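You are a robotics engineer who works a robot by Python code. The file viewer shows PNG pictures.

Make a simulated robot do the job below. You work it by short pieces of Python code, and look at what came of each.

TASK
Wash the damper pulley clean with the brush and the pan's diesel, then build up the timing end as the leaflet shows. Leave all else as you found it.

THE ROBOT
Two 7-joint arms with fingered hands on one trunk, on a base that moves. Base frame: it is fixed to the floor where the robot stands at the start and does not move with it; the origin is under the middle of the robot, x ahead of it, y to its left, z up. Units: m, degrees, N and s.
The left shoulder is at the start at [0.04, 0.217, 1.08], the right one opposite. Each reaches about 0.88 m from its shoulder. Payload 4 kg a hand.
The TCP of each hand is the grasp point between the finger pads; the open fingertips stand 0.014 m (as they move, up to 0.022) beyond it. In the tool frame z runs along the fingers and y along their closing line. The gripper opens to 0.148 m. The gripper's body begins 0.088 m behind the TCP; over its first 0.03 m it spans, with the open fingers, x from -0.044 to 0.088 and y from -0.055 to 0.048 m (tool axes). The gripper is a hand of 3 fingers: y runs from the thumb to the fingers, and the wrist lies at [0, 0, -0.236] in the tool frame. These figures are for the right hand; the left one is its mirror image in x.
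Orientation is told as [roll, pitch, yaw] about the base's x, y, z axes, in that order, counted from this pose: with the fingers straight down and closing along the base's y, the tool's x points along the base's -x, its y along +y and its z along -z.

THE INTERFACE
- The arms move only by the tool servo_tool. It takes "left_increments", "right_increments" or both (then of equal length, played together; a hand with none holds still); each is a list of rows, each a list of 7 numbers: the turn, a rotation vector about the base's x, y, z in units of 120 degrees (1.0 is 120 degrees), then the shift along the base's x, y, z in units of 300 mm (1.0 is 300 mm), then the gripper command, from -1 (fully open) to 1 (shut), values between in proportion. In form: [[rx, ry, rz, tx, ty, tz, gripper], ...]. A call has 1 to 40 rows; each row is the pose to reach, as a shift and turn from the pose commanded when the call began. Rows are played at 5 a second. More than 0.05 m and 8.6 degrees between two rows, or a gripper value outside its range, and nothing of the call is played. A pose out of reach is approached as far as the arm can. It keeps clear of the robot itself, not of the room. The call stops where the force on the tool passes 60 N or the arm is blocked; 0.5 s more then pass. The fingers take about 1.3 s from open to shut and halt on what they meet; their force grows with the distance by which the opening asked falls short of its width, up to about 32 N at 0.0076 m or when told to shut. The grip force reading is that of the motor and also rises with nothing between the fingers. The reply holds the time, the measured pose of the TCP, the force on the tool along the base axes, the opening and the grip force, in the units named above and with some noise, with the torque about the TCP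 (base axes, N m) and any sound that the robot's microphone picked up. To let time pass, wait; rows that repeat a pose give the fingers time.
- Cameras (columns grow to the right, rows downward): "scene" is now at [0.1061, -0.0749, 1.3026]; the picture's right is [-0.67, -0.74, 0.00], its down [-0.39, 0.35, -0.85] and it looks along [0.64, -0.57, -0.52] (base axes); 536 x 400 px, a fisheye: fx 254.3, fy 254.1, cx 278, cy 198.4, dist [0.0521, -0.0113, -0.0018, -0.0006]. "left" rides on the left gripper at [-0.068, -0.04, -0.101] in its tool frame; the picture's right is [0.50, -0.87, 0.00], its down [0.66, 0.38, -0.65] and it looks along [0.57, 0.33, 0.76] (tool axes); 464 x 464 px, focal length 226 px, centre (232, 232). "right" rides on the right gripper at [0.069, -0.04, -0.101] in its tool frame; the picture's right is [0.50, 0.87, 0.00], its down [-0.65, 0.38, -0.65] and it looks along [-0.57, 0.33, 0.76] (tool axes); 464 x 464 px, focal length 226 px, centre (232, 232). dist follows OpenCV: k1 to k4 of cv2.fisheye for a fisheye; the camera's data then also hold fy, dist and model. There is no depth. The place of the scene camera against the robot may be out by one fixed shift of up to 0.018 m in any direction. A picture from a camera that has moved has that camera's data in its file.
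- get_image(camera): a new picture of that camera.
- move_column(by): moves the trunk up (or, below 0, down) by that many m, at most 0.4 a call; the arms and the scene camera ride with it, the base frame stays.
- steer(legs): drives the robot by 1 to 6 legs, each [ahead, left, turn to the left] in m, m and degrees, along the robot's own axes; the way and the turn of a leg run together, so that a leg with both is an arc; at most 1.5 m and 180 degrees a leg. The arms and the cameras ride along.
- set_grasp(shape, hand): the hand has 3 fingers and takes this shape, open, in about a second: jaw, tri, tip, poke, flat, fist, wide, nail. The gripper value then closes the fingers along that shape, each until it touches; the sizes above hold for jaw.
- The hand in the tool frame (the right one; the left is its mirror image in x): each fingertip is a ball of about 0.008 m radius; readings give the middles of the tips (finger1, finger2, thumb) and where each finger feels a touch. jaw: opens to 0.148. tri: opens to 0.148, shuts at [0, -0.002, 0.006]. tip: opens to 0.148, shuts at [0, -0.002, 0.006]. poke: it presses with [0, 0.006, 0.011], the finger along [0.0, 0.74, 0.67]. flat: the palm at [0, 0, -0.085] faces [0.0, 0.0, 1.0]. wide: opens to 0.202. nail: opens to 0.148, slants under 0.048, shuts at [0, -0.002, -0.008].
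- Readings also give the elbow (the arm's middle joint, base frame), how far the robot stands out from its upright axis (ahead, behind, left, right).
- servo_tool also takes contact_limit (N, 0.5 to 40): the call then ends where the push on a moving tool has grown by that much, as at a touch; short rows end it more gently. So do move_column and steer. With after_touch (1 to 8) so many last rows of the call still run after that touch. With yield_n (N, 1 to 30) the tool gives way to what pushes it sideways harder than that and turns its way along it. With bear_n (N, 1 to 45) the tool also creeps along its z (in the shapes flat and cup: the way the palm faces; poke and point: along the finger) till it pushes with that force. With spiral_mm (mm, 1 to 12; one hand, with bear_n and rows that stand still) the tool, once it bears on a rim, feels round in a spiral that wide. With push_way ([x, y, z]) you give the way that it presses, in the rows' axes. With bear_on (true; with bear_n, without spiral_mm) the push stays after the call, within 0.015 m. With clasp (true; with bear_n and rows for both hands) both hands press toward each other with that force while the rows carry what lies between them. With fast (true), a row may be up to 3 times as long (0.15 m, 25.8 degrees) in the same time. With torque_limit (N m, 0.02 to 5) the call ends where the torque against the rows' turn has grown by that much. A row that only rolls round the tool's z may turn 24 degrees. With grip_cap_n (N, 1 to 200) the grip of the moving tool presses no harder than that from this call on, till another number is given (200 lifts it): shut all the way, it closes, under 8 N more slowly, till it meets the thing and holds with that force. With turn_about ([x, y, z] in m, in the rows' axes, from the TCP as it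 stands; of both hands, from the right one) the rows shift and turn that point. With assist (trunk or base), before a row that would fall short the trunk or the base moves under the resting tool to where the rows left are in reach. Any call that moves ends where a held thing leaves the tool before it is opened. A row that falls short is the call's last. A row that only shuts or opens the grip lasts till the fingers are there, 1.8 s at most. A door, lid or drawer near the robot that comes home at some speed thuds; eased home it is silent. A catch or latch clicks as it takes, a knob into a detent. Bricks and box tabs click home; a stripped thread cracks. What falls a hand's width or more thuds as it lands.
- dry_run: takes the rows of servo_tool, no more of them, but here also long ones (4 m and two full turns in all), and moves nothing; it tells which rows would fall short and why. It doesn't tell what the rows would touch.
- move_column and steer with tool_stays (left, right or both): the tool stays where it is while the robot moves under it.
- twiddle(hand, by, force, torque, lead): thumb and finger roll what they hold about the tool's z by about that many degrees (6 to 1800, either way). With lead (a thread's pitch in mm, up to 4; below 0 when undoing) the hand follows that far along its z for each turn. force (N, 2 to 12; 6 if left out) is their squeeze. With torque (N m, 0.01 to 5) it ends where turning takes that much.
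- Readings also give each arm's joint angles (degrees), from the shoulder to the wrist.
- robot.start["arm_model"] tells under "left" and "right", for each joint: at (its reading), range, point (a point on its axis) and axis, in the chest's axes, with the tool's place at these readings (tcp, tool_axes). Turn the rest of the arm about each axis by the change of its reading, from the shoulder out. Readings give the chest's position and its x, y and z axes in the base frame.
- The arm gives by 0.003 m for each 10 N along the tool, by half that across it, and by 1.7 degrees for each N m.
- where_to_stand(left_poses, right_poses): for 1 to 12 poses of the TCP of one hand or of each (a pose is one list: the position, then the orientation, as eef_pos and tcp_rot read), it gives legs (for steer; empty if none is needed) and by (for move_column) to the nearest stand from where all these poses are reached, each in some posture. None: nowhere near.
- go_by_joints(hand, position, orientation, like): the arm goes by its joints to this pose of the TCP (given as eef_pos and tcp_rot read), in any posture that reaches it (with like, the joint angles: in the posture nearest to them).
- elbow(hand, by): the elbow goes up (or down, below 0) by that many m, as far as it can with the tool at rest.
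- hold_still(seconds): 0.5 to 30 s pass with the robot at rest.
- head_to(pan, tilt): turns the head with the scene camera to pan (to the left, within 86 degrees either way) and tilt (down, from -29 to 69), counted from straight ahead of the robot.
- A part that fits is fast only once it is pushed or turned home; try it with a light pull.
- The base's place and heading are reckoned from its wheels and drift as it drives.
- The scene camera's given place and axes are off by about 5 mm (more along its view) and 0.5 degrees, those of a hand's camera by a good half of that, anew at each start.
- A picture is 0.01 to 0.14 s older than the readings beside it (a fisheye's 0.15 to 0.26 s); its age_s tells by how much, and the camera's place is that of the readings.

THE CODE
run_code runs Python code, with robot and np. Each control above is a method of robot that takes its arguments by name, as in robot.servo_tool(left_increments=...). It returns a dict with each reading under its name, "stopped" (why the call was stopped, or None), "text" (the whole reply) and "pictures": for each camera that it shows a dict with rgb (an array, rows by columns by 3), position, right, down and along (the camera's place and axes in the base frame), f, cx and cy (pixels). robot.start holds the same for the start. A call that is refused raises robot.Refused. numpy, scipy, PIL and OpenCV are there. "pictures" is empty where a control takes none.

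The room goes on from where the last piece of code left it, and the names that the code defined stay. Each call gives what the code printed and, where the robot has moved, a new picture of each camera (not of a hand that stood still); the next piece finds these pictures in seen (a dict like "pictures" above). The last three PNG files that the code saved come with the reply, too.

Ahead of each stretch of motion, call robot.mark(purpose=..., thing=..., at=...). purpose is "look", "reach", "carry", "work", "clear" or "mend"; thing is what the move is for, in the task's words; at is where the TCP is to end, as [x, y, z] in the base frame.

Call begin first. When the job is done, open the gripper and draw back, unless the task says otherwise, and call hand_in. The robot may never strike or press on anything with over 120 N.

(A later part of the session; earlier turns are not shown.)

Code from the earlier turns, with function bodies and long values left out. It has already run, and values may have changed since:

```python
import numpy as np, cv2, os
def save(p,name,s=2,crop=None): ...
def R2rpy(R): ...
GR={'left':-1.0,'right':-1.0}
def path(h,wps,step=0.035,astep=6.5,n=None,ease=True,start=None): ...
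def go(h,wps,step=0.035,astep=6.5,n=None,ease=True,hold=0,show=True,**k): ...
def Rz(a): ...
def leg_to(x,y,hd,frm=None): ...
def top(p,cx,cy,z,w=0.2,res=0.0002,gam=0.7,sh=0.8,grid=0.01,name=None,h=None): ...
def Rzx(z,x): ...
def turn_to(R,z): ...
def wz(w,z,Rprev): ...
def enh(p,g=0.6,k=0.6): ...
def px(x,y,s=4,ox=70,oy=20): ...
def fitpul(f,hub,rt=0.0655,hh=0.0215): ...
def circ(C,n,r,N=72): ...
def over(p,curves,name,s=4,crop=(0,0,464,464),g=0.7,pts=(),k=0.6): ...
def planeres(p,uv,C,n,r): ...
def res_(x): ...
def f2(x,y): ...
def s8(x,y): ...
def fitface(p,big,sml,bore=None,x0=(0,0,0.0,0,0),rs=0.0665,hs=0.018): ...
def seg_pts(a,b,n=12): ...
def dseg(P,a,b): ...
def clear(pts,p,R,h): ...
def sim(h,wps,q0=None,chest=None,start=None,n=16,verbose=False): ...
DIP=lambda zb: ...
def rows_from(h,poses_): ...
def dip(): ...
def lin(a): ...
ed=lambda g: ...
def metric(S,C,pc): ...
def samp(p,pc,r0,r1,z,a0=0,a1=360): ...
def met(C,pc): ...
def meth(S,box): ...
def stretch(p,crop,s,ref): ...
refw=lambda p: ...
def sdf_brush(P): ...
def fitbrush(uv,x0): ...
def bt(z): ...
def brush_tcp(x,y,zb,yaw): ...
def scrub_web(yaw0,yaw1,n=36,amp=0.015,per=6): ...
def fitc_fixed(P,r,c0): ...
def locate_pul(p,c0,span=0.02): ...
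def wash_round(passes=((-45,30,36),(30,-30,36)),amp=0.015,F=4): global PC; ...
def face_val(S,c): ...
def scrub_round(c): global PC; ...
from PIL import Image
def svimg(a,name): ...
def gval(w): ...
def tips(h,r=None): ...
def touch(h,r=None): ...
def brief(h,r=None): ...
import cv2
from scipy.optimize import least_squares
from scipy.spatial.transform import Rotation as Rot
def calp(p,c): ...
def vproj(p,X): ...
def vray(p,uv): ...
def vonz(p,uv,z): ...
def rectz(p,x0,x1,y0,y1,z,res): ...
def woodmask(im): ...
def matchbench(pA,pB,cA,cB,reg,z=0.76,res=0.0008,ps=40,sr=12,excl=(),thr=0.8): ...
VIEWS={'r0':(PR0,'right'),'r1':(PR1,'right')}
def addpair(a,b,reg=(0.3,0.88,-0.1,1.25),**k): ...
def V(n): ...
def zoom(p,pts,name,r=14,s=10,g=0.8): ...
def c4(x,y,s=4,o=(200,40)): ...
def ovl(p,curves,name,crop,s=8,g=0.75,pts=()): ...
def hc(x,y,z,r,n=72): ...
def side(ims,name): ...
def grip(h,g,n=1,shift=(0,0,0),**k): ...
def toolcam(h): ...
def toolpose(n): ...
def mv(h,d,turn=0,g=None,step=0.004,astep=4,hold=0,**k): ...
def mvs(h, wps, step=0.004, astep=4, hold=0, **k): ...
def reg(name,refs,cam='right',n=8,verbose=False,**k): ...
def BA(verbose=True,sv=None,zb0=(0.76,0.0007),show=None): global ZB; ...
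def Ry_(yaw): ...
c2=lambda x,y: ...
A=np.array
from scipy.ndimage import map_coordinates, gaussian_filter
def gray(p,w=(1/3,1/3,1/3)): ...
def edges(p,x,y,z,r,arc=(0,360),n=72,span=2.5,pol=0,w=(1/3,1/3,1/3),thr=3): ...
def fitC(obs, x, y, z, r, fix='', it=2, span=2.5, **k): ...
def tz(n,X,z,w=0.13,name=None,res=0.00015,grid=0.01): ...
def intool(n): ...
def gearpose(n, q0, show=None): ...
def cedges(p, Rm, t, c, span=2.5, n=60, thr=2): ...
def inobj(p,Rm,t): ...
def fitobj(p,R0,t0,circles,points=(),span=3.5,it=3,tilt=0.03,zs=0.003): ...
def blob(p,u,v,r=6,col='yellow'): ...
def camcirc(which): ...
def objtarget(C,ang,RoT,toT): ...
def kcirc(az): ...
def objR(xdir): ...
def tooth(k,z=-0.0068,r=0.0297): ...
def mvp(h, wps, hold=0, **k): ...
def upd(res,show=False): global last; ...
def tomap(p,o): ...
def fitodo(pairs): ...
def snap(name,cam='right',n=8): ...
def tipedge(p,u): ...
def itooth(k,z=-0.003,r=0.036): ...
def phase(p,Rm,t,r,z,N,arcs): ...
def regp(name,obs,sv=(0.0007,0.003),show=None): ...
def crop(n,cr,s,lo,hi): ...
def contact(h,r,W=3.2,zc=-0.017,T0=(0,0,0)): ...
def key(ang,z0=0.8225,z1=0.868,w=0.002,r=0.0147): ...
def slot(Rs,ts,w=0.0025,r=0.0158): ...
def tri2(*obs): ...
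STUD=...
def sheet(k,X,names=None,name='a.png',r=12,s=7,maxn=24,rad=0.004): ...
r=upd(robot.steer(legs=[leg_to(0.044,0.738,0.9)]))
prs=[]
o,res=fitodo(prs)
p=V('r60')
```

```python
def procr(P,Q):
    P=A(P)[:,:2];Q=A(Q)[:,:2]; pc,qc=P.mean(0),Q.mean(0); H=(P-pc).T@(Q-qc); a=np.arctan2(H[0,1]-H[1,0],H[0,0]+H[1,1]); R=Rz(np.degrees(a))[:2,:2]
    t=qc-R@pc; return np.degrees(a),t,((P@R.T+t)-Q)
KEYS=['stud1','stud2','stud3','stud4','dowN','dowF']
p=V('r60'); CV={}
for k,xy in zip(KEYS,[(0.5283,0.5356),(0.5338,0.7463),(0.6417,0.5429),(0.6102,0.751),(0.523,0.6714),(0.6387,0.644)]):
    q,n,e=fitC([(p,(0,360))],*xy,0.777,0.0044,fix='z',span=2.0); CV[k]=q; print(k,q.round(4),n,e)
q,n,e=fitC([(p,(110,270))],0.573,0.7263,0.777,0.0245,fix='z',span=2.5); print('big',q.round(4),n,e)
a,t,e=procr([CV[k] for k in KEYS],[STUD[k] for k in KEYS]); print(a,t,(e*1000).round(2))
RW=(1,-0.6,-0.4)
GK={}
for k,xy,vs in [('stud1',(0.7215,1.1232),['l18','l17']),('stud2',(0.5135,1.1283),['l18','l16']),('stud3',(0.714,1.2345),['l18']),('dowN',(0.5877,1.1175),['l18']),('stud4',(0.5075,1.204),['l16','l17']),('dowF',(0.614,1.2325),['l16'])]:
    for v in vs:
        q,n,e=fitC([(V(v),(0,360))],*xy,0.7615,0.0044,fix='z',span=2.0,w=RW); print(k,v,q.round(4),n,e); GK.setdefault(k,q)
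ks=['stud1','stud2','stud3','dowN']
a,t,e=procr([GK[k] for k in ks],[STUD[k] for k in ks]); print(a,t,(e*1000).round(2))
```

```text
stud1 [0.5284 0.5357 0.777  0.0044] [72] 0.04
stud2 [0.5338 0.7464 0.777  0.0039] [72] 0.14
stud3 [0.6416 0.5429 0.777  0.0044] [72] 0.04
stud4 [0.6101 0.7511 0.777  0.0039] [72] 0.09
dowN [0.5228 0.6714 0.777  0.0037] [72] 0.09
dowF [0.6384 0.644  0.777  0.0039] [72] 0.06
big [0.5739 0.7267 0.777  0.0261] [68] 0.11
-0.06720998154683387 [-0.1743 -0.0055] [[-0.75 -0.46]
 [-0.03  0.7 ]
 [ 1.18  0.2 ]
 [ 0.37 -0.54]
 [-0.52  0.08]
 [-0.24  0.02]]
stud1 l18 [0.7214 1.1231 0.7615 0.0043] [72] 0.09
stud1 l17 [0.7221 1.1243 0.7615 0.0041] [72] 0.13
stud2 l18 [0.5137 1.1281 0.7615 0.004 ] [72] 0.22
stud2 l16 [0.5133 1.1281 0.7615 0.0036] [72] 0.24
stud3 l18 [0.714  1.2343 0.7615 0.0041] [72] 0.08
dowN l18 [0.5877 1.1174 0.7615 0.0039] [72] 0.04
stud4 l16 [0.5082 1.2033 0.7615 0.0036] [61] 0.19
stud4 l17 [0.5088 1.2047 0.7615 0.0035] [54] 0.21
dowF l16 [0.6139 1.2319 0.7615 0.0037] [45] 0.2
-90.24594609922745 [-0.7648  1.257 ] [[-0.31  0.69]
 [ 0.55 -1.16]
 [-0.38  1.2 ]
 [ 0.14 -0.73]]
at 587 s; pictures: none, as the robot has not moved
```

```python
tp,tR=toolpose('l18'); print(tp,R2rpy(tR))
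robot.mark(purpose='reach',thing='gasket',at=[0.6186,1.116,0.76])
r=mvp('left',[((-0.0063,0.0065,-0.06),(0,-0.2,-0.4),gval(0.034),0.02),((-0.0063,0.0065,-0.088),(0,-0.2,-0.4),gval(0.034),0.01)]); brief('left')
tp,tR=reg('l19',['l18','l17','l16'],cam='left'); print(tp,R2rpy(tR))
p=V('l19'); im=top(p,0.62,1.125,0.7612,w=0.1,h=0.16,res=0.0002,grid=0.01)
for a in [30,150,270]:
    X=tp+tR@A([0,0,0])+Rz(R2rpy(tR)[2]+a)@A([0.020,0,0]); cv2.circle(im,(int((1.175-X[1])/0.0002),int((0.70-X[0])/0.0002)),8,(0,0,255),2)
cv2.drawMarker(im,(int((1.175-tp[1])/0.0002),int((0.70-tp[0])/0.0002)),(0,0,255),cv2.MARKER_CROSS,12,1)
Image.fromarray(im).save('a.png')
```

```text
[0.6266 1.11   0.8595] [ 0.0045  0.6903 -6.163 ]
t 588.9 stop: None | left [0.6193, 1.1157, 0.7706] [0.0, -0.2, -6.7] F [0.0, 0.6, 0.1] T [0.02, 0.02, 0.01] w 0.0329 gf 0.0
   tips [[-0.021, 0.0122, -0.008], [0.0207, 0.0114, -0.0072], [-0.0001, -0.025, -0.0075]] left no touch
l19 matches [73, 5, 7] corr mm [ 0.35 -2.12  0.93] deg [-0.27  0.14  0.01] rms 1.04
[0.62   1.1172 0.7716] [-0.0311  0.2265 -6.6337]
at 589 s; pictures: scene, left, a.png
```

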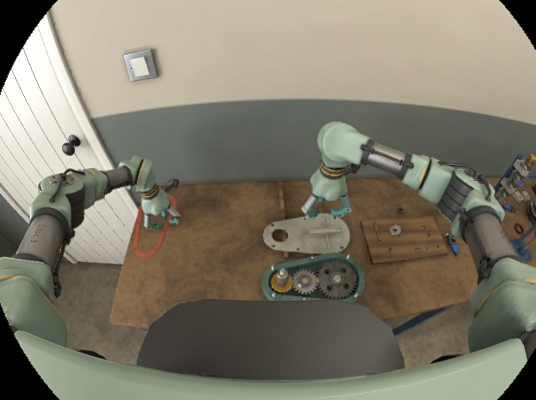

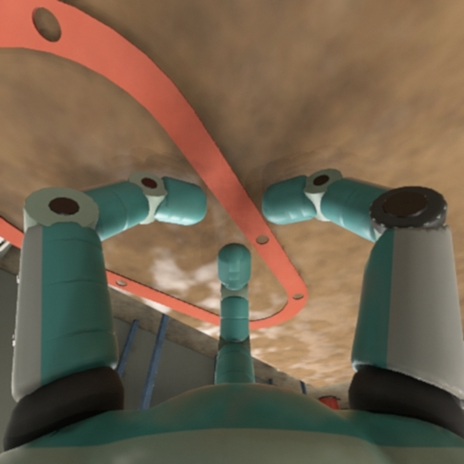

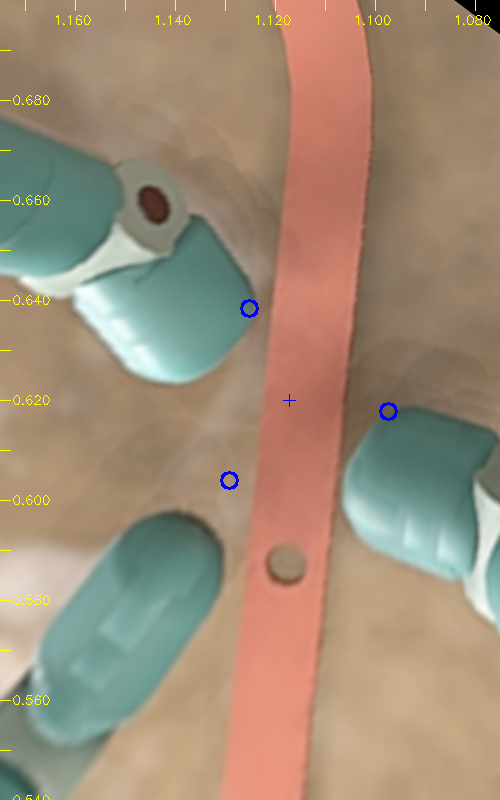

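```python
r=mvs('left',[((0,0,-0.007),0,None,0.007),((0,0,-0.016),0,None,0.003)],contact_limit=3); brief('left')
if r['stopped']:
    r=robot.servo_tool(left_increments=[[0,0,0,0,0,0,1]]*4,bear_n=3,grip_cap_n=10); GR['left']=1; upd(r); brief('left')
    snap('l20','left'); save(VIEWS['l20'][0],'a.png',2)
```

```text
t 590.6 stop: stopped in row 4 (left hand): the force on the tool changed by as much as was asked; the commanded pose now lies on the row's line, as far along as the tool got | left [0.6187, 1.1181, 0.7603] [0.0, -0.2, -6.7] F [0.0, -0.7, 0.9] T [0.04, -0.02, -0.01] w 0.0344 gf 0.1
   tips [[-0.021, 0.0122, -0.008], [0.0217, 0.013, -0.0089], [-0.0001, -0.025, -0.0075]] left_touch: [[-0.017, 0.0108, 0.0009], -, [0.0, -0.0247, -0.0004]]
   | stopped in row 4 (left hand): the force on the tool changed by as much as was asked; the commanded pose now lies on the row's line, as far along as the tool got
t 592.4 stop: None | left [0.6183, 1.1179, 0.76] [-0.1, -0.2, -6.6] F [0.5, -0.6, 3.2] T [-0.06, 0.03, -0.02] w 0.0169 gf 10.6
   tips [[-0.0082, 0.0078, -0.0114], [0.0077, 0.0081, -0.0112], [-0.0005, -0.0186, -0.0086]] left_touch: [[-0.0044, 0.0022, -0.0023], [0.0049, 0.0026, -0.0039], [-0.0003, -0.0148, -0.001]]
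at 592 s; pictures: scene, left, a.png
```

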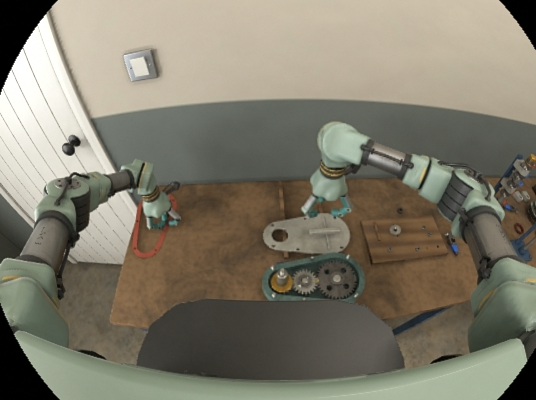

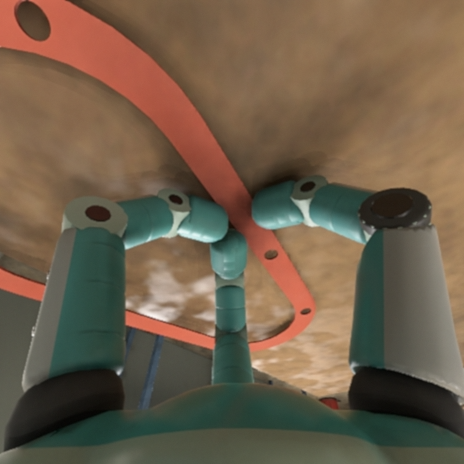

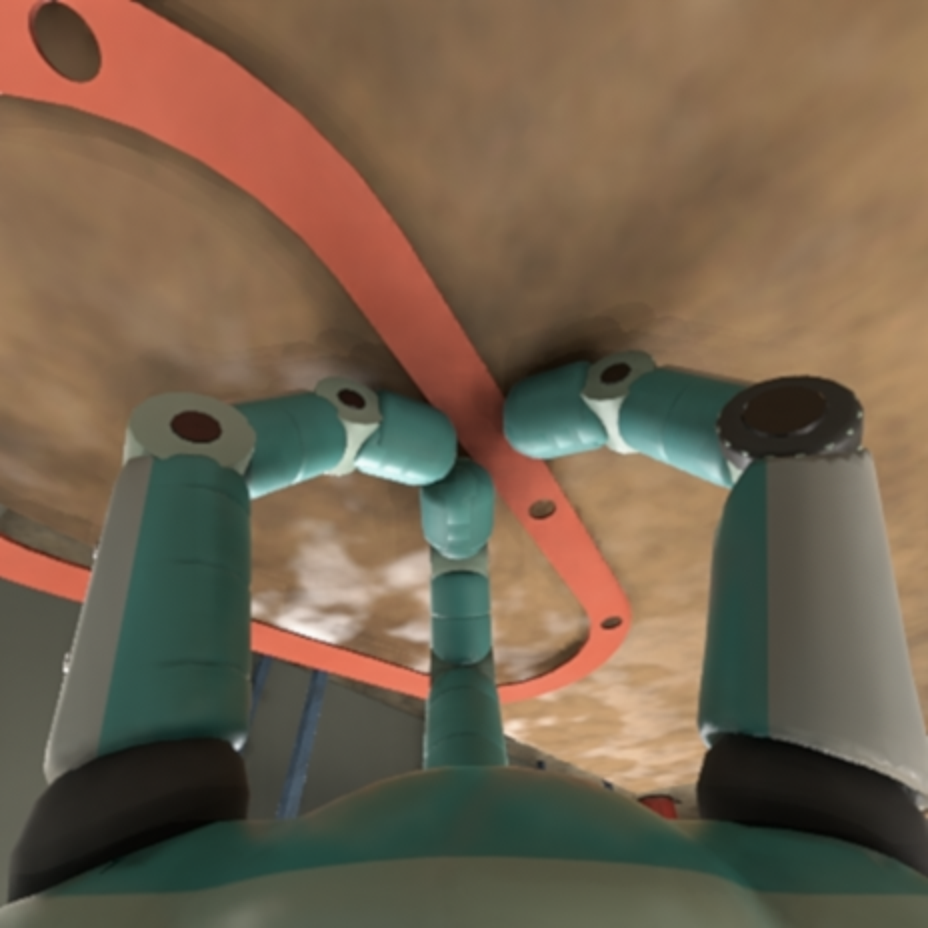

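```python
robot.mark(purpose='carry',thing='gasket',at=[0.352,0.63,0.83])
r=mvs('left',[((0,0,0.016),0,None,0.006),((0,0,0.05),0,None,0.012)]); brief('left')
snap('l21','left'); save(VIEWS['l21'][0],'a.png',2); snap('s8','scene'); save(VIEWS['s8'][0],'b.png',6,crop=(110,150,220,280))
```

```text
t 594.1 stop: None | left [0.6175, 1.1164, 0.8084] [0.0, -0.2, -6.7] F [-0.4, -0.1, 0.5] T [-0.02, 0.02, 0.0] w 0.015 gf 9.8
   tips [[-0.0082, 0.0078, -0.0114], [0.0077, 0.0081, -0.0112], [0.0003, -0.0188, -0.0076]] left_touch: [[-0.004, 0.0019, -0.0037], [0.0037, 0.0022, -0.004], [-0.0002, -0.0144, -0.0005]]
at 594 s; pictures: scene, left, a.png, b.png
```

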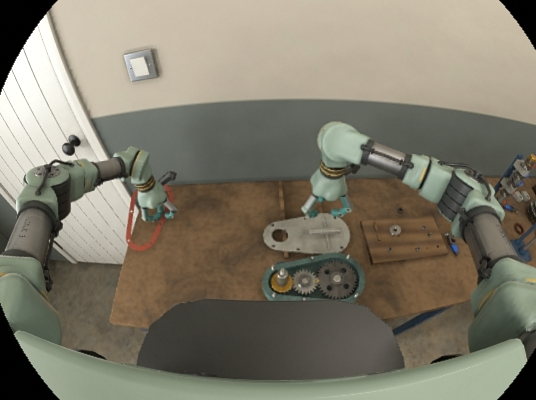

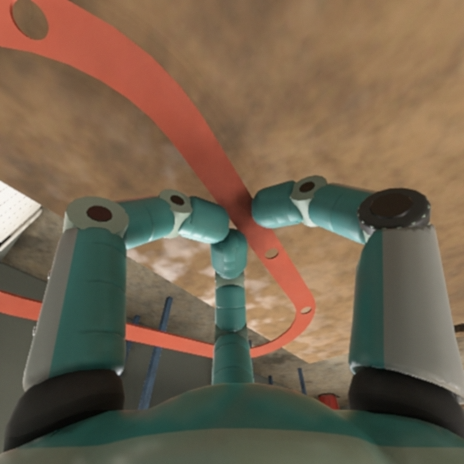

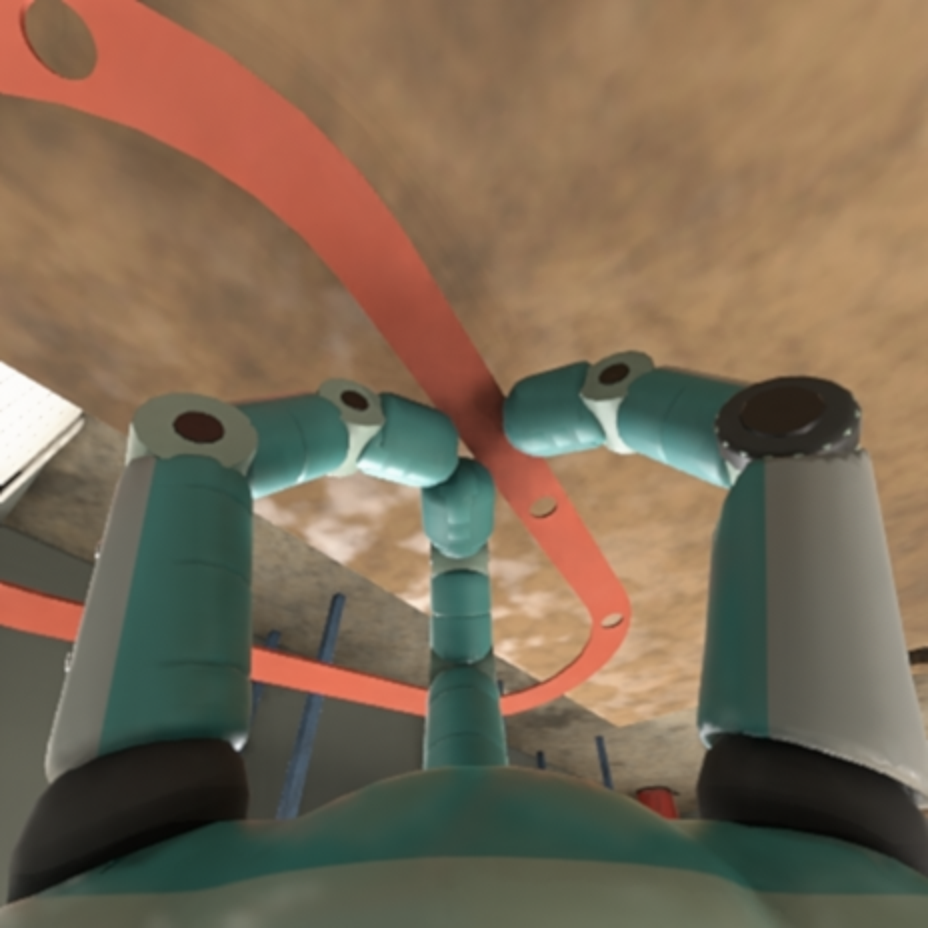

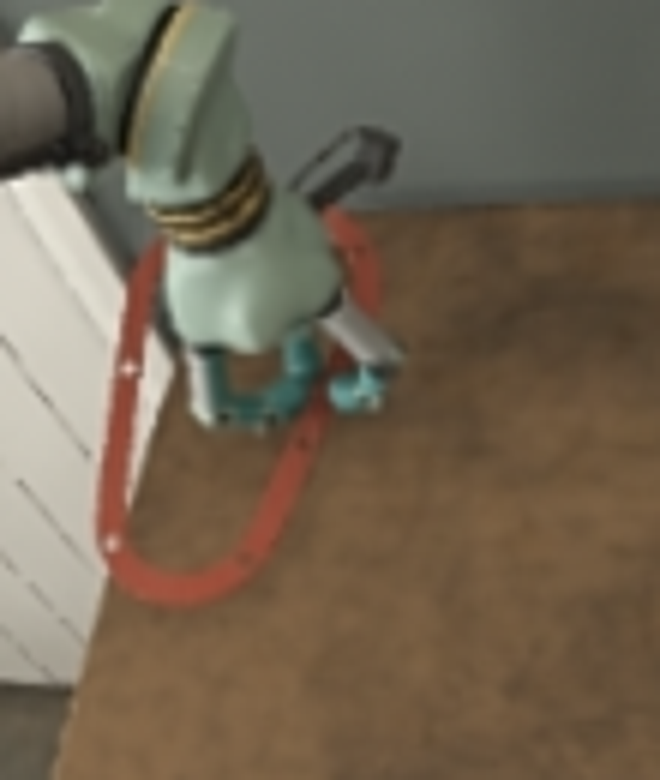

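```python
CAM0=A([0.4089,0.5728,0]); RC=Rz(93.27)
P=A([CV[k][:2] for k in KEYS]); Q=A([STUD[k][:2] for k in KEYS])
def simfit(P,Q,w):
    def f(x): return (((P-P.mean(0))@Rz(x[0])[:2,:2].T*x[3]+x[1:3]-Q)*w[:,None]).ravel()*1000
    s=least_squares(f,[0,*Q.mean(0),1],x_scale=[1,.001,.001,.01]); x=s.x
    return x,(P-P.mean(0))@Rz(x[0])[:2,:2].T*x[3]+x[1:3]
x,Pn=simfit(P,Q,A([1,1,0.5,0.5,1,1])); print(x,((Pn-Q)*1000).round(2))
HOLE={k:RC.T@(np.r_[Pn[i],0]-CAM0) for i,k in enumerate(KEYS)}
for k in KEYS: print(k,HOLE[k].round(4))
def outline(R1,R2,L=0.1476,ds=0.004):
    t=np.arcsin((R1-R2)/L); P=[];N=[]
    for a in np.arange(np.pi/2-t,3*np.pi/2+t,ds/R1): n=A([np.cos(a),np.sin(a),0]); P.append(R1*n);N.append(n)
    n=A([np.sin(t),-np.cos(t),0])
    for s in np.arange(0,1,ds/L): P.append((1-s)*R1*n+s*(R2*n+[L,0,0]));N.append(n)
    for a in np.arange(-np.pi/2+t,np.pi/2-t,ds/R2): n=A([np.cos(a),np.sin(a),0]); P.append(R2*n+[L,0,0]);N.append(n)
    n=A([np.sin(t),np.cos(t),0])
    for s in np.arange(0,1,ds/L): P.append(s*R1*n+(1-s)*(R2*n+[L,0,0]));N.append(n)
    return A(P),A(N)
def holes(r,n=14,H=None):
    H=H or HOLE
    a=np.linspace(0,2*np.pi,n,endpoint=False); D=np.stack([np.cos(a),np.sin(a),0*a],1)
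    return np.vstack([H[k]+r*D for k in H]),np.vstack([-D for k in H])
def gmodel(Ro=(0.077,0.052),bw=0.016,rh=0.0043):
    a,b=outline(*Ro); c,d=outline(Ro[0]-bw,Ro[1]-bw); e,f=holes(rh)
    return np.vstack([a,c,e]),np.vstack([b,-d,f]),np.r_[np.zeros(len(a)),np.ones(len(c)),2*np.ones(len(e))].astype(int)
def redsig(p):
    im=np.asarray(p['rgb'],np.float32); return im[...,0]-1.25*im[...,1]
def findedges(p,G,X,Nw,span,thr,inside=None):
    u=vproj(p,X); T=vproj(p,X+1e-4*np.cross(Nw[1],Nw[0]))-u; O=vproj(p,X+1e-4*Nw[0])-u
    N=np.stack([T[:,1],-T[:,0]],1); N/=np.linalg.norm(N,axis=1)[:,None]+1e-12; N*=np.sign((N*O).sum(1))[:,None]
    s=np.arange(-span,span+.01,0.25); ss=np.r_[s[0]-.5,s[0]-.25,s,s[-1]+.25,s[-1]+.5]; idx=[];E=[]; H_,W_=G.shape
    for i in range(len(X)):
        if (X[i]-p['position'])@p['along']<0.01: continue
        P_=u[i]+np.outer(ss,N[i])
        if P_.min()<1 or P_[:,0].max()>W_-2 or P_[:,1].max()>H_-2: continue
        v=map_coordinates(G,[P_[:,1],P_[:,0]],order=1); g=v[:-4]-v[4:]; k=g.argmax()
        if k in(0,len(g)-1) or g[k]<thr: continue
        if inside is not None and not inside(u[i]+N[i]*(s[k]-1.5),u[i]+N[i]*(s[k]+2.0)): continue
        lo,hi=max(0,k-4),min(len(g),k+5); ww=np.clip(g[lo:hi]-0.6*g[k],0,None)
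        idx.append(i);E.append(u[i]+N[i]*(s[lo:hi]@ww/ww.sum()))
    return A(idx,int),A(E).reshape(-1,2),N[A(idx,int)]
def fitplate(ps,R0,t0,model,sig=redsig,spans=(8,4,2,1.5),thr=6,prior=(0.02,0.3),pts=(),quiet=False):
    M,Nn,cl=model; x=np.zeros(6); RT=lambda x:(Rot.from_rotvec(x[3:]).as_matrix()@R0,t0+x[:3])
    Gs=[gaussian_filter(sig(p),0.6) for p in ps]
    for span in spans:
        Rm,t=RT(x); obs=[]
        for p,G in zip(ps,Gs):
            im=np.asarray(p['rgb'],np.float32)
            def ins(a,b):
                cb=im[int(np.clip(round(b[1]),0,im.shape[0]-1)),int(np.clip(round(b[0]),0,im.shape[1]-1))]; ga=G[int(np.clip(round(a[1]),0,im.shape[0]-1)),int(np.clip(round(a[0]),0,im.shape[1]-1))]
                return (ga>8 or sig is not redsig) and not(cb[1]-cb[0]>18 and cb[2]-cb[0]>14)
            obs.append(findedges(p,G,M@Rm.T+t,(Nn@Rm.T,np.tile(Rm[:,2],(len(M),1))),span,thr,ins))
        def f(x):
            Rm,t=RT(x); R_=[((vproj(p,M[i]@Rm.T+t)-E)*N).sum(1)/0.4 for p,(i,E,N) in zip(ps,obs) if len(i)]
            for p,Xo,uv,sg in pts: R_.append((vproj(p,Rm@Xo+t)[0]-uv)/sg)
            R_.append(x/np.repeat(prior,3)); return np.concatenate(R_)
        s=least_squares(f,x,loss='cauchy',f_scale=max(1.0,span/1.5),x_scale=[.001]*3+[.01]*3); x=s.x
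    Rm,t=RT(x)
    if not quiet:
        out=[]
        for p,(i,E,N) in zip(ps,obs):
            if not len(i): continue
            q=inobj(p,Rm,t); d=((vonz(q,E,0)-M[i])*Nn[i]).sum(1)*1000
            out.append([(int((cl[i]==c).sum()),round(float(np.median(d[cl[i]==c])),2)) for c in np.unique(cl[i])])
        print('t',t.round(4),'n',Rm[:,2].round(4),'xdir %.2f'%np.degrees(np.arctan2(Rm[1,0],Rm[0,0])),'medres',np.median(np.abs(s.fun)).round(2),out)
    return Rm,t
GM=gmodel()
for n in ['l18','l19']:
    Rg,tg=fitplate([V(n)],Rz(183.5),A([0.678,1.1765,0.7615]),GM)
def showplate(p,Rm,t,model,name,s=2,crop=None,extra=()):
    H_,W_=np.asarray(p['rgb']).shape[:2]; crop=crop or (0,0,W_,H_); u0,v0,u1,v1=crop
    im=cv2.resize(np.asarray(p['rgb'],np.float32)[v0:v1,u0:u1],None,fx=s,fy=s,interpolation=cv2.INTER_CUBIC).clip(0,255).astype(np.uint8).copy()
    X=model[0]@Rm.T+t; X=X[(X-p['position'])@p['along']>0.01]
    for q in (vproj(p,X)-[u0,v0]+.5)*s-.5:
        if np.abs(q).max()<1e4: cv2.circle(im,(int(round(q[0])),int(round(q[1]))),1,(0,0,255),-1)
    for X in extra:
        for q in (vproj(p,X)-[u0,v0]+.5)*s-.5:
            if np.abs(q).max()<1e4: cv2.circle(im,(int(round(q[0])),int(round(q[1]))),1,(0,255,0),-1)
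    if name: Image.fromarray(im).save(name)
    return im
showplate(V('l19'),Rg,tg,GM,'a.png')
```

```text
[0.0176 0.4059 0.6424 0.996 ] [[-0.18 -0.11]
 [ 0.2   0.21]
 [ 1.28  0.69]
 [ 0.29 -0.94]
 [-0.13 -0.13]
 [-0.28  0.09]]
stud1 [-0.0397  0.0559  0.    ]
stud2 [0.1695 0.0386 0.    ]
stud3 [-0.0389 -0.057   0.    ]
stud4 [ 0.1698 -0.0375  0.    ]
dowN [0.0955 0.0538 0.    ]
dowF [ 0.0618 -0.0595  0.    ]
t [0.6784 1.1773 0.7592] n [-0.0012  0.0027  1.    ] xdir -176.55 medres 0.94 [[(134, 0.22), (120, 0.51), (61, 0.33)]]
t [0.679  1.1778 0.7595] n [0.0065 0.0034 1.    ] xdir -176.20 medres 1.19 [[(105, 0.35), (96, 0.4), (53, 0.41)]]
at 594 s; pictures: a.png
```

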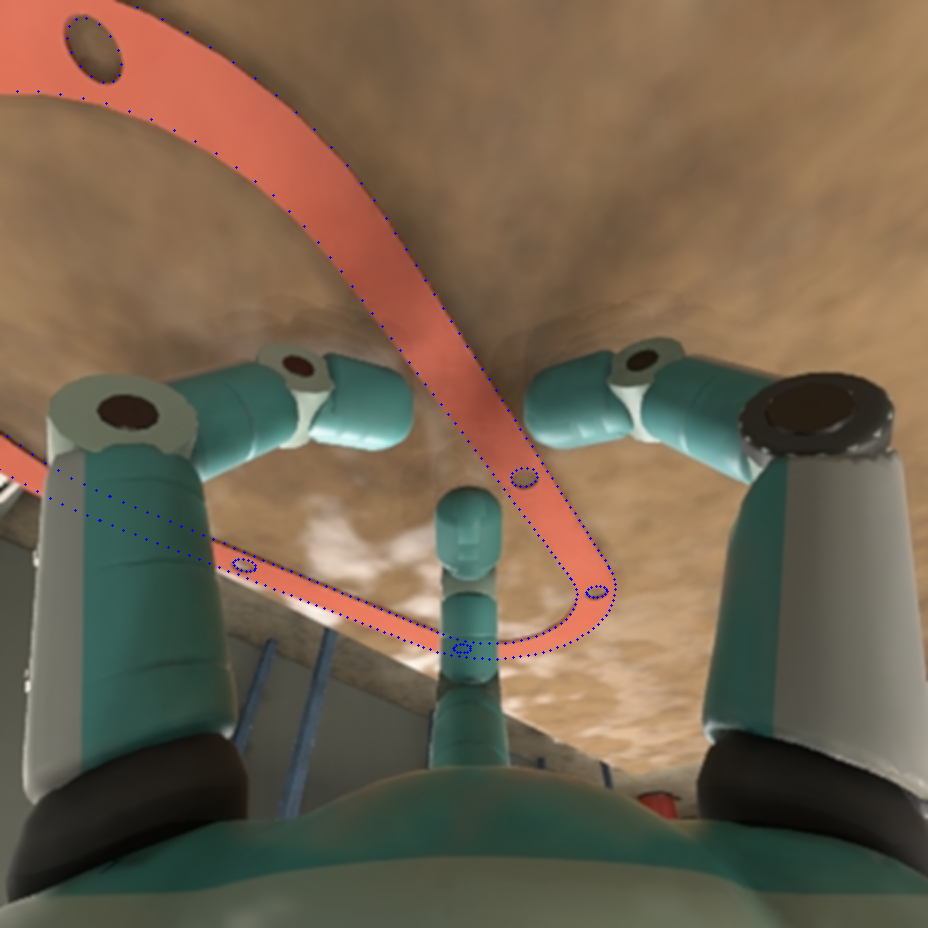

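```python
HOLE={'stud1':A([-0.0393,0.0564,0]),'stud2':A([0.1696,0.0380,0]),'stud3':A([-0.0393,-0.0564,0]),'stud4':A([0.1696,-0.0380,0]),'dowN':A([0.0958,0.0537,0]),'dowF':A([0.0615,-0.0594,0])}
a,t,e=procr([HOLE[k] for k in KEYS],Pn); print(a,t,(e*1000).round(2)); CASE_A=a; CASE_T=np.r_[t,0]
PIN={k:Rz(a)@HOLE[k]+CASE_T+[0,0,STUD[k][2]] for k in KEYS}
GM=gmodel(bw=0.0165,rh=0.0041)
Rg,tg=fitplate([V('l19')],Rz(183.5),A([0.678,1.1765,0.7615]),GM)
tp,tR=toolpose('l19'); RoT=tR.T@Rg; toT=tR.T@(tg-tp+[0,0,0.012])
print(RoT.round(3),toT.round(4))
best=None
for ang in [8,12,16]:
    Rt=Rot.from_rotvec([np.radians(-ang),0,0]).as_matrix(); c=A([0,-0.006,-0.002])
    R1,t1=fitplate([intool('l21')],Rt@RoT,Rt@(toT+[0,-0.003,0]-c)+c,GM,spans=(14,8,4,2,1.5))
    if ang==12: best=(R1,t1)
showplate(intool('l21'),*best,GM,'a.png')
```

```text
93.5732597517298 [0.4093 0.5728] [[ 0.13  0.1 ]
 [ 0.09 -0.08]
 [-0.05 -0.07]
 [-0.04  0.01]
 [-0.04  0.02]
 [-0.08  0.02]]
t [0.6789 1.1776 0.7603] n [-0.      0.0007  1.    ] xdir -176.15 medres 0.68 [[(107, 0.17), (104, 0.15), (53, 0.24)]]
[[ 0.983 -0.182  0.004]
 [-0.182 -0.983  0.   ]
 [ 0.004 -0.001 -1.   ]] [-0.0515  0.0668 -0.0009]
t [-0.0495  0.0608 -0.0163] n [ 0.0033 -0.224  -0.9746] xdir -9.66 medres 0.65 [[(97, -0.02), (75, -0.07), (34, 0.06)]]
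t [-0.0495  0.0608 -0.0163] n [ 0.0032 -0.2242 -0.9745] xdir -9.66 medres 0.64 [[(97, -0.02), (74, -0.07), (35, 0.03)]]
t [-0.0495  0.0608 -0.0163] n [ 0.0033 -0.2242 -0.9745] xdir -9.66 medres 0.65 [[(97, -0.02), (74, -0.08), (35, 0.04)]]
at 594 s; pictures: a.png
```

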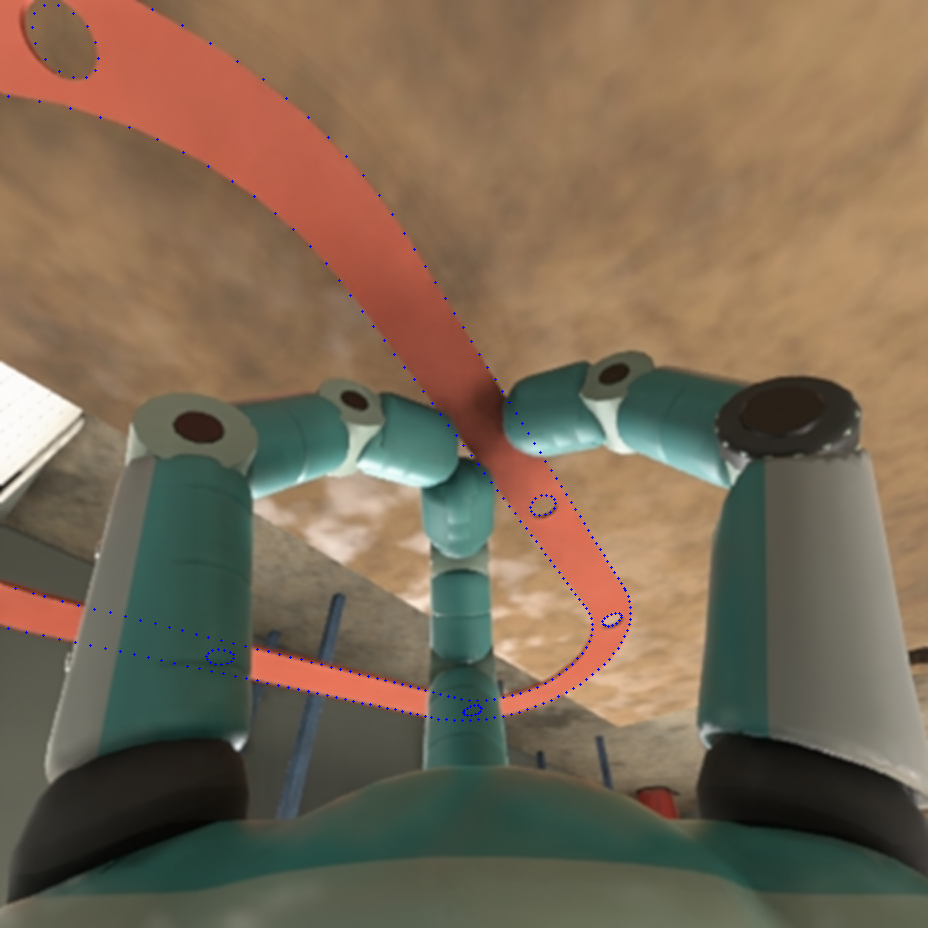

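```python
RoT,toT=best
def platepose(z,RoT,toT,a=None,t=None):
    Rt=Rz(CASE_A if a is None else a)@RoT.T; return (CASE_T if t is None else t)+[0,0,z]-Rt@toT,Rt
P1,R1=platepose(0.93,RoT,toT); P2,_=platepose(0.852,RoT,toT); print(P1,R2rpy(R1))
off=A([-0.001,-0.0005,0])
wps=[((0.585,1.06,0.87),Rz(70)@Rot.from_matrix(R1).as_matrix(),None),((0.47,0.90,0.93),Rz(28)@R1,None),((0.375,0.72,0.935),Rz(3)@R1,None),(P1+off,R1,None),(P2+off,R1,None)]
rows=path('left',wps,step=0.028,astep=5); print(len(rows))
print(robot.dry_run(left_increments=rows)['text'].split('\n')[0]); sim('left',wps,verbose=False)
```

```text
[0.3523 0.629  0.9279] [-12.9582   0.1843 -96.3799]
29
every row is in reach
left end q [  81.  -10. -116.   91. -108.   77. -110.] el [0.435 0.873 1.198] short 0.0 {'leaflet': 1.268, 'post': 0.776, 'pattern': 0.608}
at 594 s; pictures: scene
```

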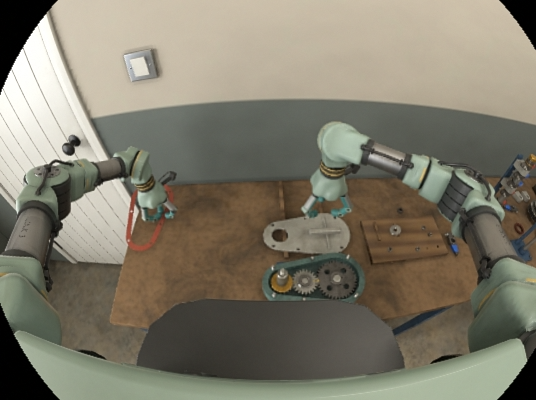

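```python
P2,_=platepose(0.857,RoT,toT); wps[-1]=(P2+off,R1,None)
r=go('left',wps,step=0.028,astep=5,show=False); brief('left')
tp,tR=reg('l22',['r26','r34','r45','r5','r4','l6','l13'],cam='left'); print(tp,R2rpy(tR))
RoT,toT=fitplate([intool('l22')],RoT,toT,GM)
Rg,tg=tR@RoT,tp+tR@toT; print(Rg[:,2],tg,np.degrees(np.arctan2(Rg[1,0],Rg[0,0])))
pins=[hc(*PIN[k],0.0032,14) for k in KEYS]
showplate(V('l22'),Rg,tg,GM,'a.png',extra=pins)
snap('r61','right'); snap('s9','scene')
```

```text
t 601.1 stop: None | left [0.3503, 0.629, 0.8536] [-12.9, 0.5, -96.2] F [-0.2, 0.0, -0.3] T [0.02, 0.03, 0.0] w 0.0126 gf 9.9
   tips [[-0.0071, 0.0099, -0.0096], [0.0047, 0.0019, -0.0142], [-0.0001, -0.017, -0.0076]] left_touch: [[-0.0033, 0.004, -0.0041], -, [-0.0007, -0.0125, -0.0002]]
l22 matches [0, 80, 80, 0, 0, 0, 0] corr mm [ 0.49 -0.66 -0.12] deg [-0.18 -0.03 -0.04] rms 0.26
[0.3515 0.6298 0.856 ] [-12.7001   0.5666 -96.2512]
t [-0.0494  0.0645 -0.009 ] n [ 0.0366 -0.0884 -0.9954] xdir -9.41 medres 0.64 [[(94, 0.1), (76, 0.27), (38, 0.23)]]
[0.1347 0.0122 0.9908] [0.4107 0.5737 0.85  ] 93.56432730584574
at 601 s; pictures: scene, left, a.png
```

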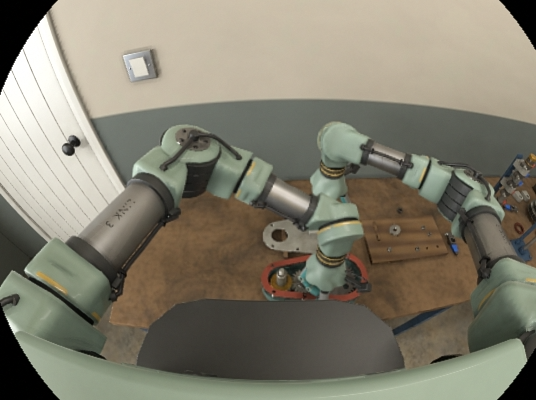

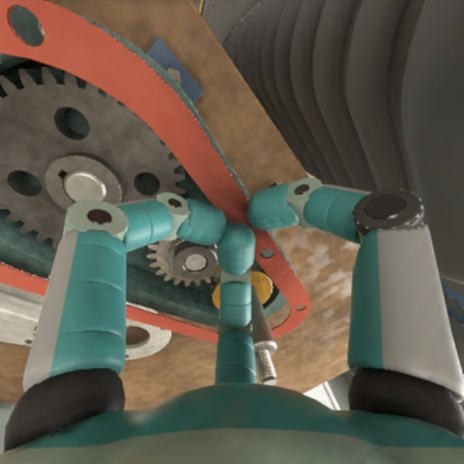

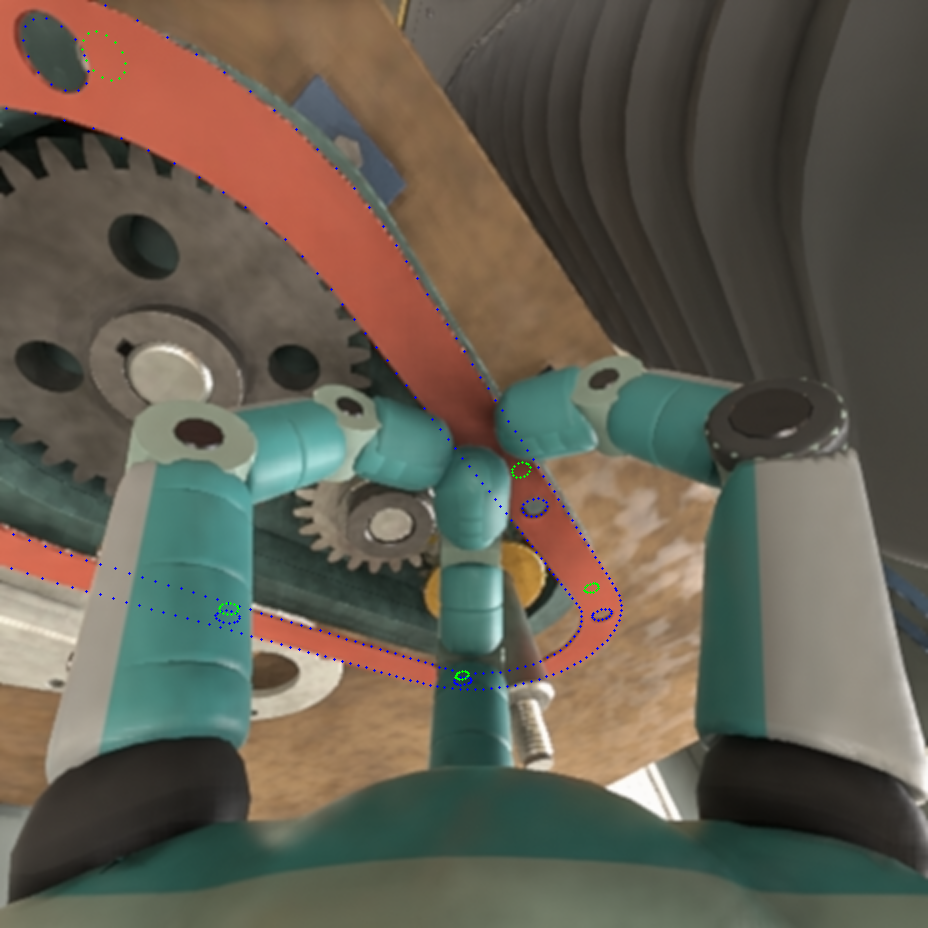

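```python
print(reg('r61',['r60','r59','r12','r34'])[0])
a=showplate(V('r61'),Rg,tg,GM,None,s=5,crop=(250,130,464,345),extra=pins)
b=cv2.resize(np.asarray(V('r61')['rgb']).astype(np.uint8)[130:345,250:464],None,fx=5,fy=5,interpolation=cv2.INTER_CUBIC)
side([a,b],'a.png')
save(VIEWS['s9'][0],'b.png',8,crop=(250,240,385,310))
for k in KEYS: print(k,((Rg@HOLE[k]+tg-PIN[k])*1000).round(1))
```

```text
r61 matches [80, 31, 30, 51] corr mm [-1.27 -0.74  0.56] deg [-0.08 -0.01  0.  ] rms 0.7
[0.5812 0.6064 0.8996]
stud1 [ 1.9  1.  15.8]
stud2 [ 1.7  0.9 12.5]
stud3 [0.9 0.8 0.6]
stud4 [1.1 0.9 2.3]
dowN [ 1.9  1.  17.9]
dowF [0.8 0.8 2.8]
at 601 s; pictures: b.png
```

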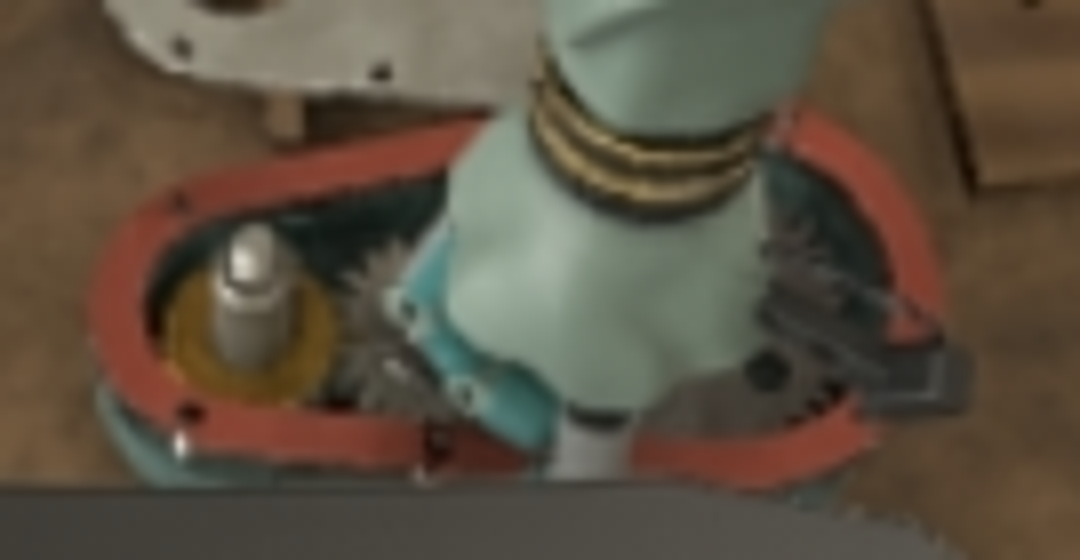

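View a.png

```text
The path a.png is not an absolute path, it should start with `/`. Maybe you meant /a.png?
```

```python
Image.fromarray(np.hstack([a,b])).resize((1800,904)).save('c.png')
```

```text
at 601 s; pictures: c.png
```

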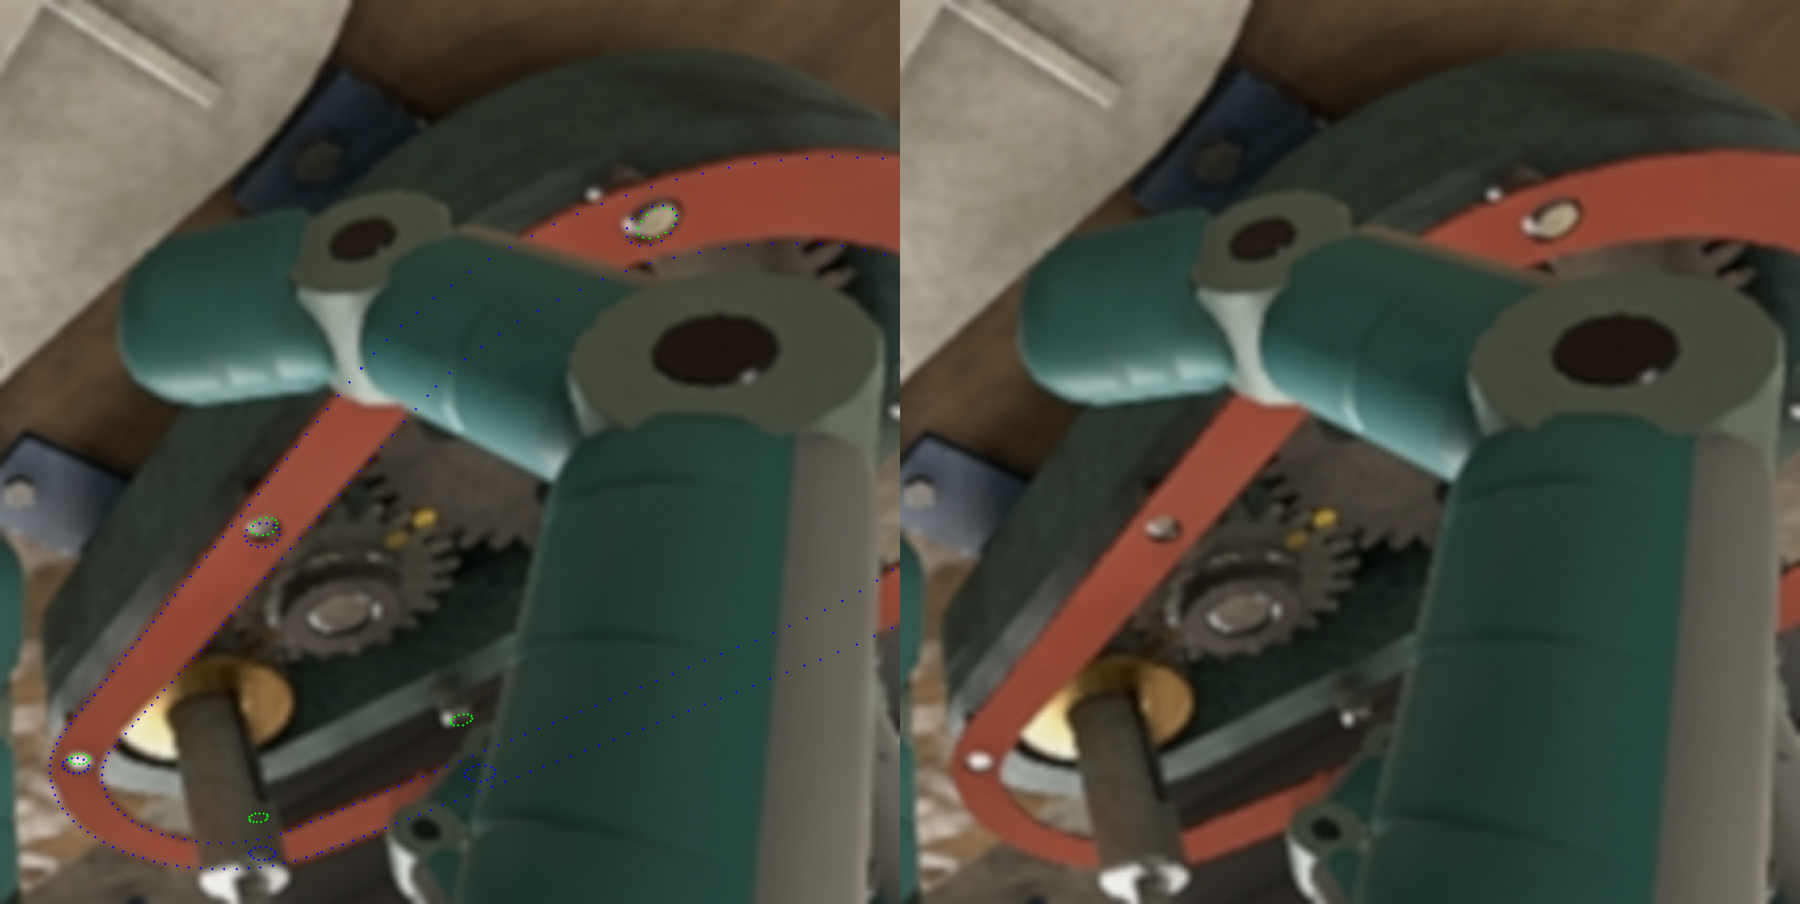

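```python
Rg,tg=fitplate([V('l22'),V('r61')],Rg,tg,GM,spans=(3,2,1.5))
for k in KEYS: print(k,((Rg@HOLE[k]+tg-PIN[k])*1000).round(1))
r=mvs('left',[((-0.0009,-0.0007,-0.002),0,None,0.002),((-0.0014,-0.0007,-0.011),0,None,0.003)],contact_limit=3); brief('left')
def lookg(ln,rn,Rg,tg):
    tp,tR=reg(ln,['r34','r45','l22'],cam='left'); reg(rn,['r61','r60'])
    global RoT,toT
    RoT,toT=fitplate([intool(ln)],RoT,toT,GM,spans=(12,8,4,2,1.5),quiet=True)
    Rg,tg=fitplate([V(ln),V(rn)],tR@RoT,tp+tR@toT,GM,spans=(4,2,1.5))
    for k in KEYS: print(k,((Rg@HOLE[k]+tg-PIN[k])*1000).round(1))
    a=showplate(V(ln),Rg,tg,GM,None,s=2,extra=pins)
    b=cv2.resize(np.asarray(V(rn)['rgb']).astype(np.uint8)[130:362,250:464],None,fx=4,fy=4,interpolation=cv2.INTER_CUBIC)
    side([a,b],'c.png'); return Rg,tg
Rg,tg=lookg('l23','r62',Rg,tg)
```

```text
t [0.4107 0.5735 0.8492] n [0.1406 0.0091 0.99  ] xdir 93.59 medres 1.06 [[(86, 0.26), (77, 0.08), (37, 0.2)], [(87, 0.55), (81, 0.65), (36, -0.0)]]
stud1 [ 2.   0.7 15.1]
stud2 [ 1.8  0.7 12.5]
stud3 [ 0.9  0.7 -0.8]
stud4 [1.  0.7 1.8]
dowN [ 2.   0.7 17.7]
dowF [0.8 0.7 1.8]
t 602.7 stop: None | left [0.3511, 0.6284, 0.8441] [-12.9, 0.5, -96.2] F [0.6, -0.1, 0.4] T [-0.02, 0.04, 0.01] w 0.0125 gf 10.0
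   tips [[-0.0071, 0.0099, -0.0096], [0.0047, 0.0019, -0.0142], [-0.0001, -0.017, -0.0076]] left_touch: [[-0.0026, 0.0041, -0.0039], -, [0.0002, -0.0123, -0.0009]]
l23 matches [65, 77, 80] corr mm [ 0.43 -0.06 -0.71] deg [-0.39 -0.04  0.  ] rms 0.3
r62 matches [80, 80] corr mm [-0.95 -0.42  0.57] deg [-0.01 -0.05 -0.02] rms 0.24
t [0.411  0.573  0.8396] n [0.1254 0.0087 0.9921] xdir 93.79 medres 1.05 [[(95, 0.14), (67, 0.28), (40, 0.22)], [(67, 0.75), (72, 0.72), (26, -0.13)]]
stud1 [2.4 0.  4.7]
stud2 [1.4 0.  2.3]
stud3 [ 1.4  0.4 -9.5]
stud4 [ 0.8  0.3 -7.3]
dowN [ 1.8 -0.   7.3]
dowF [ 1.   0.4 -6.9]
at 603 s; pictures: scene, left, c.png
```

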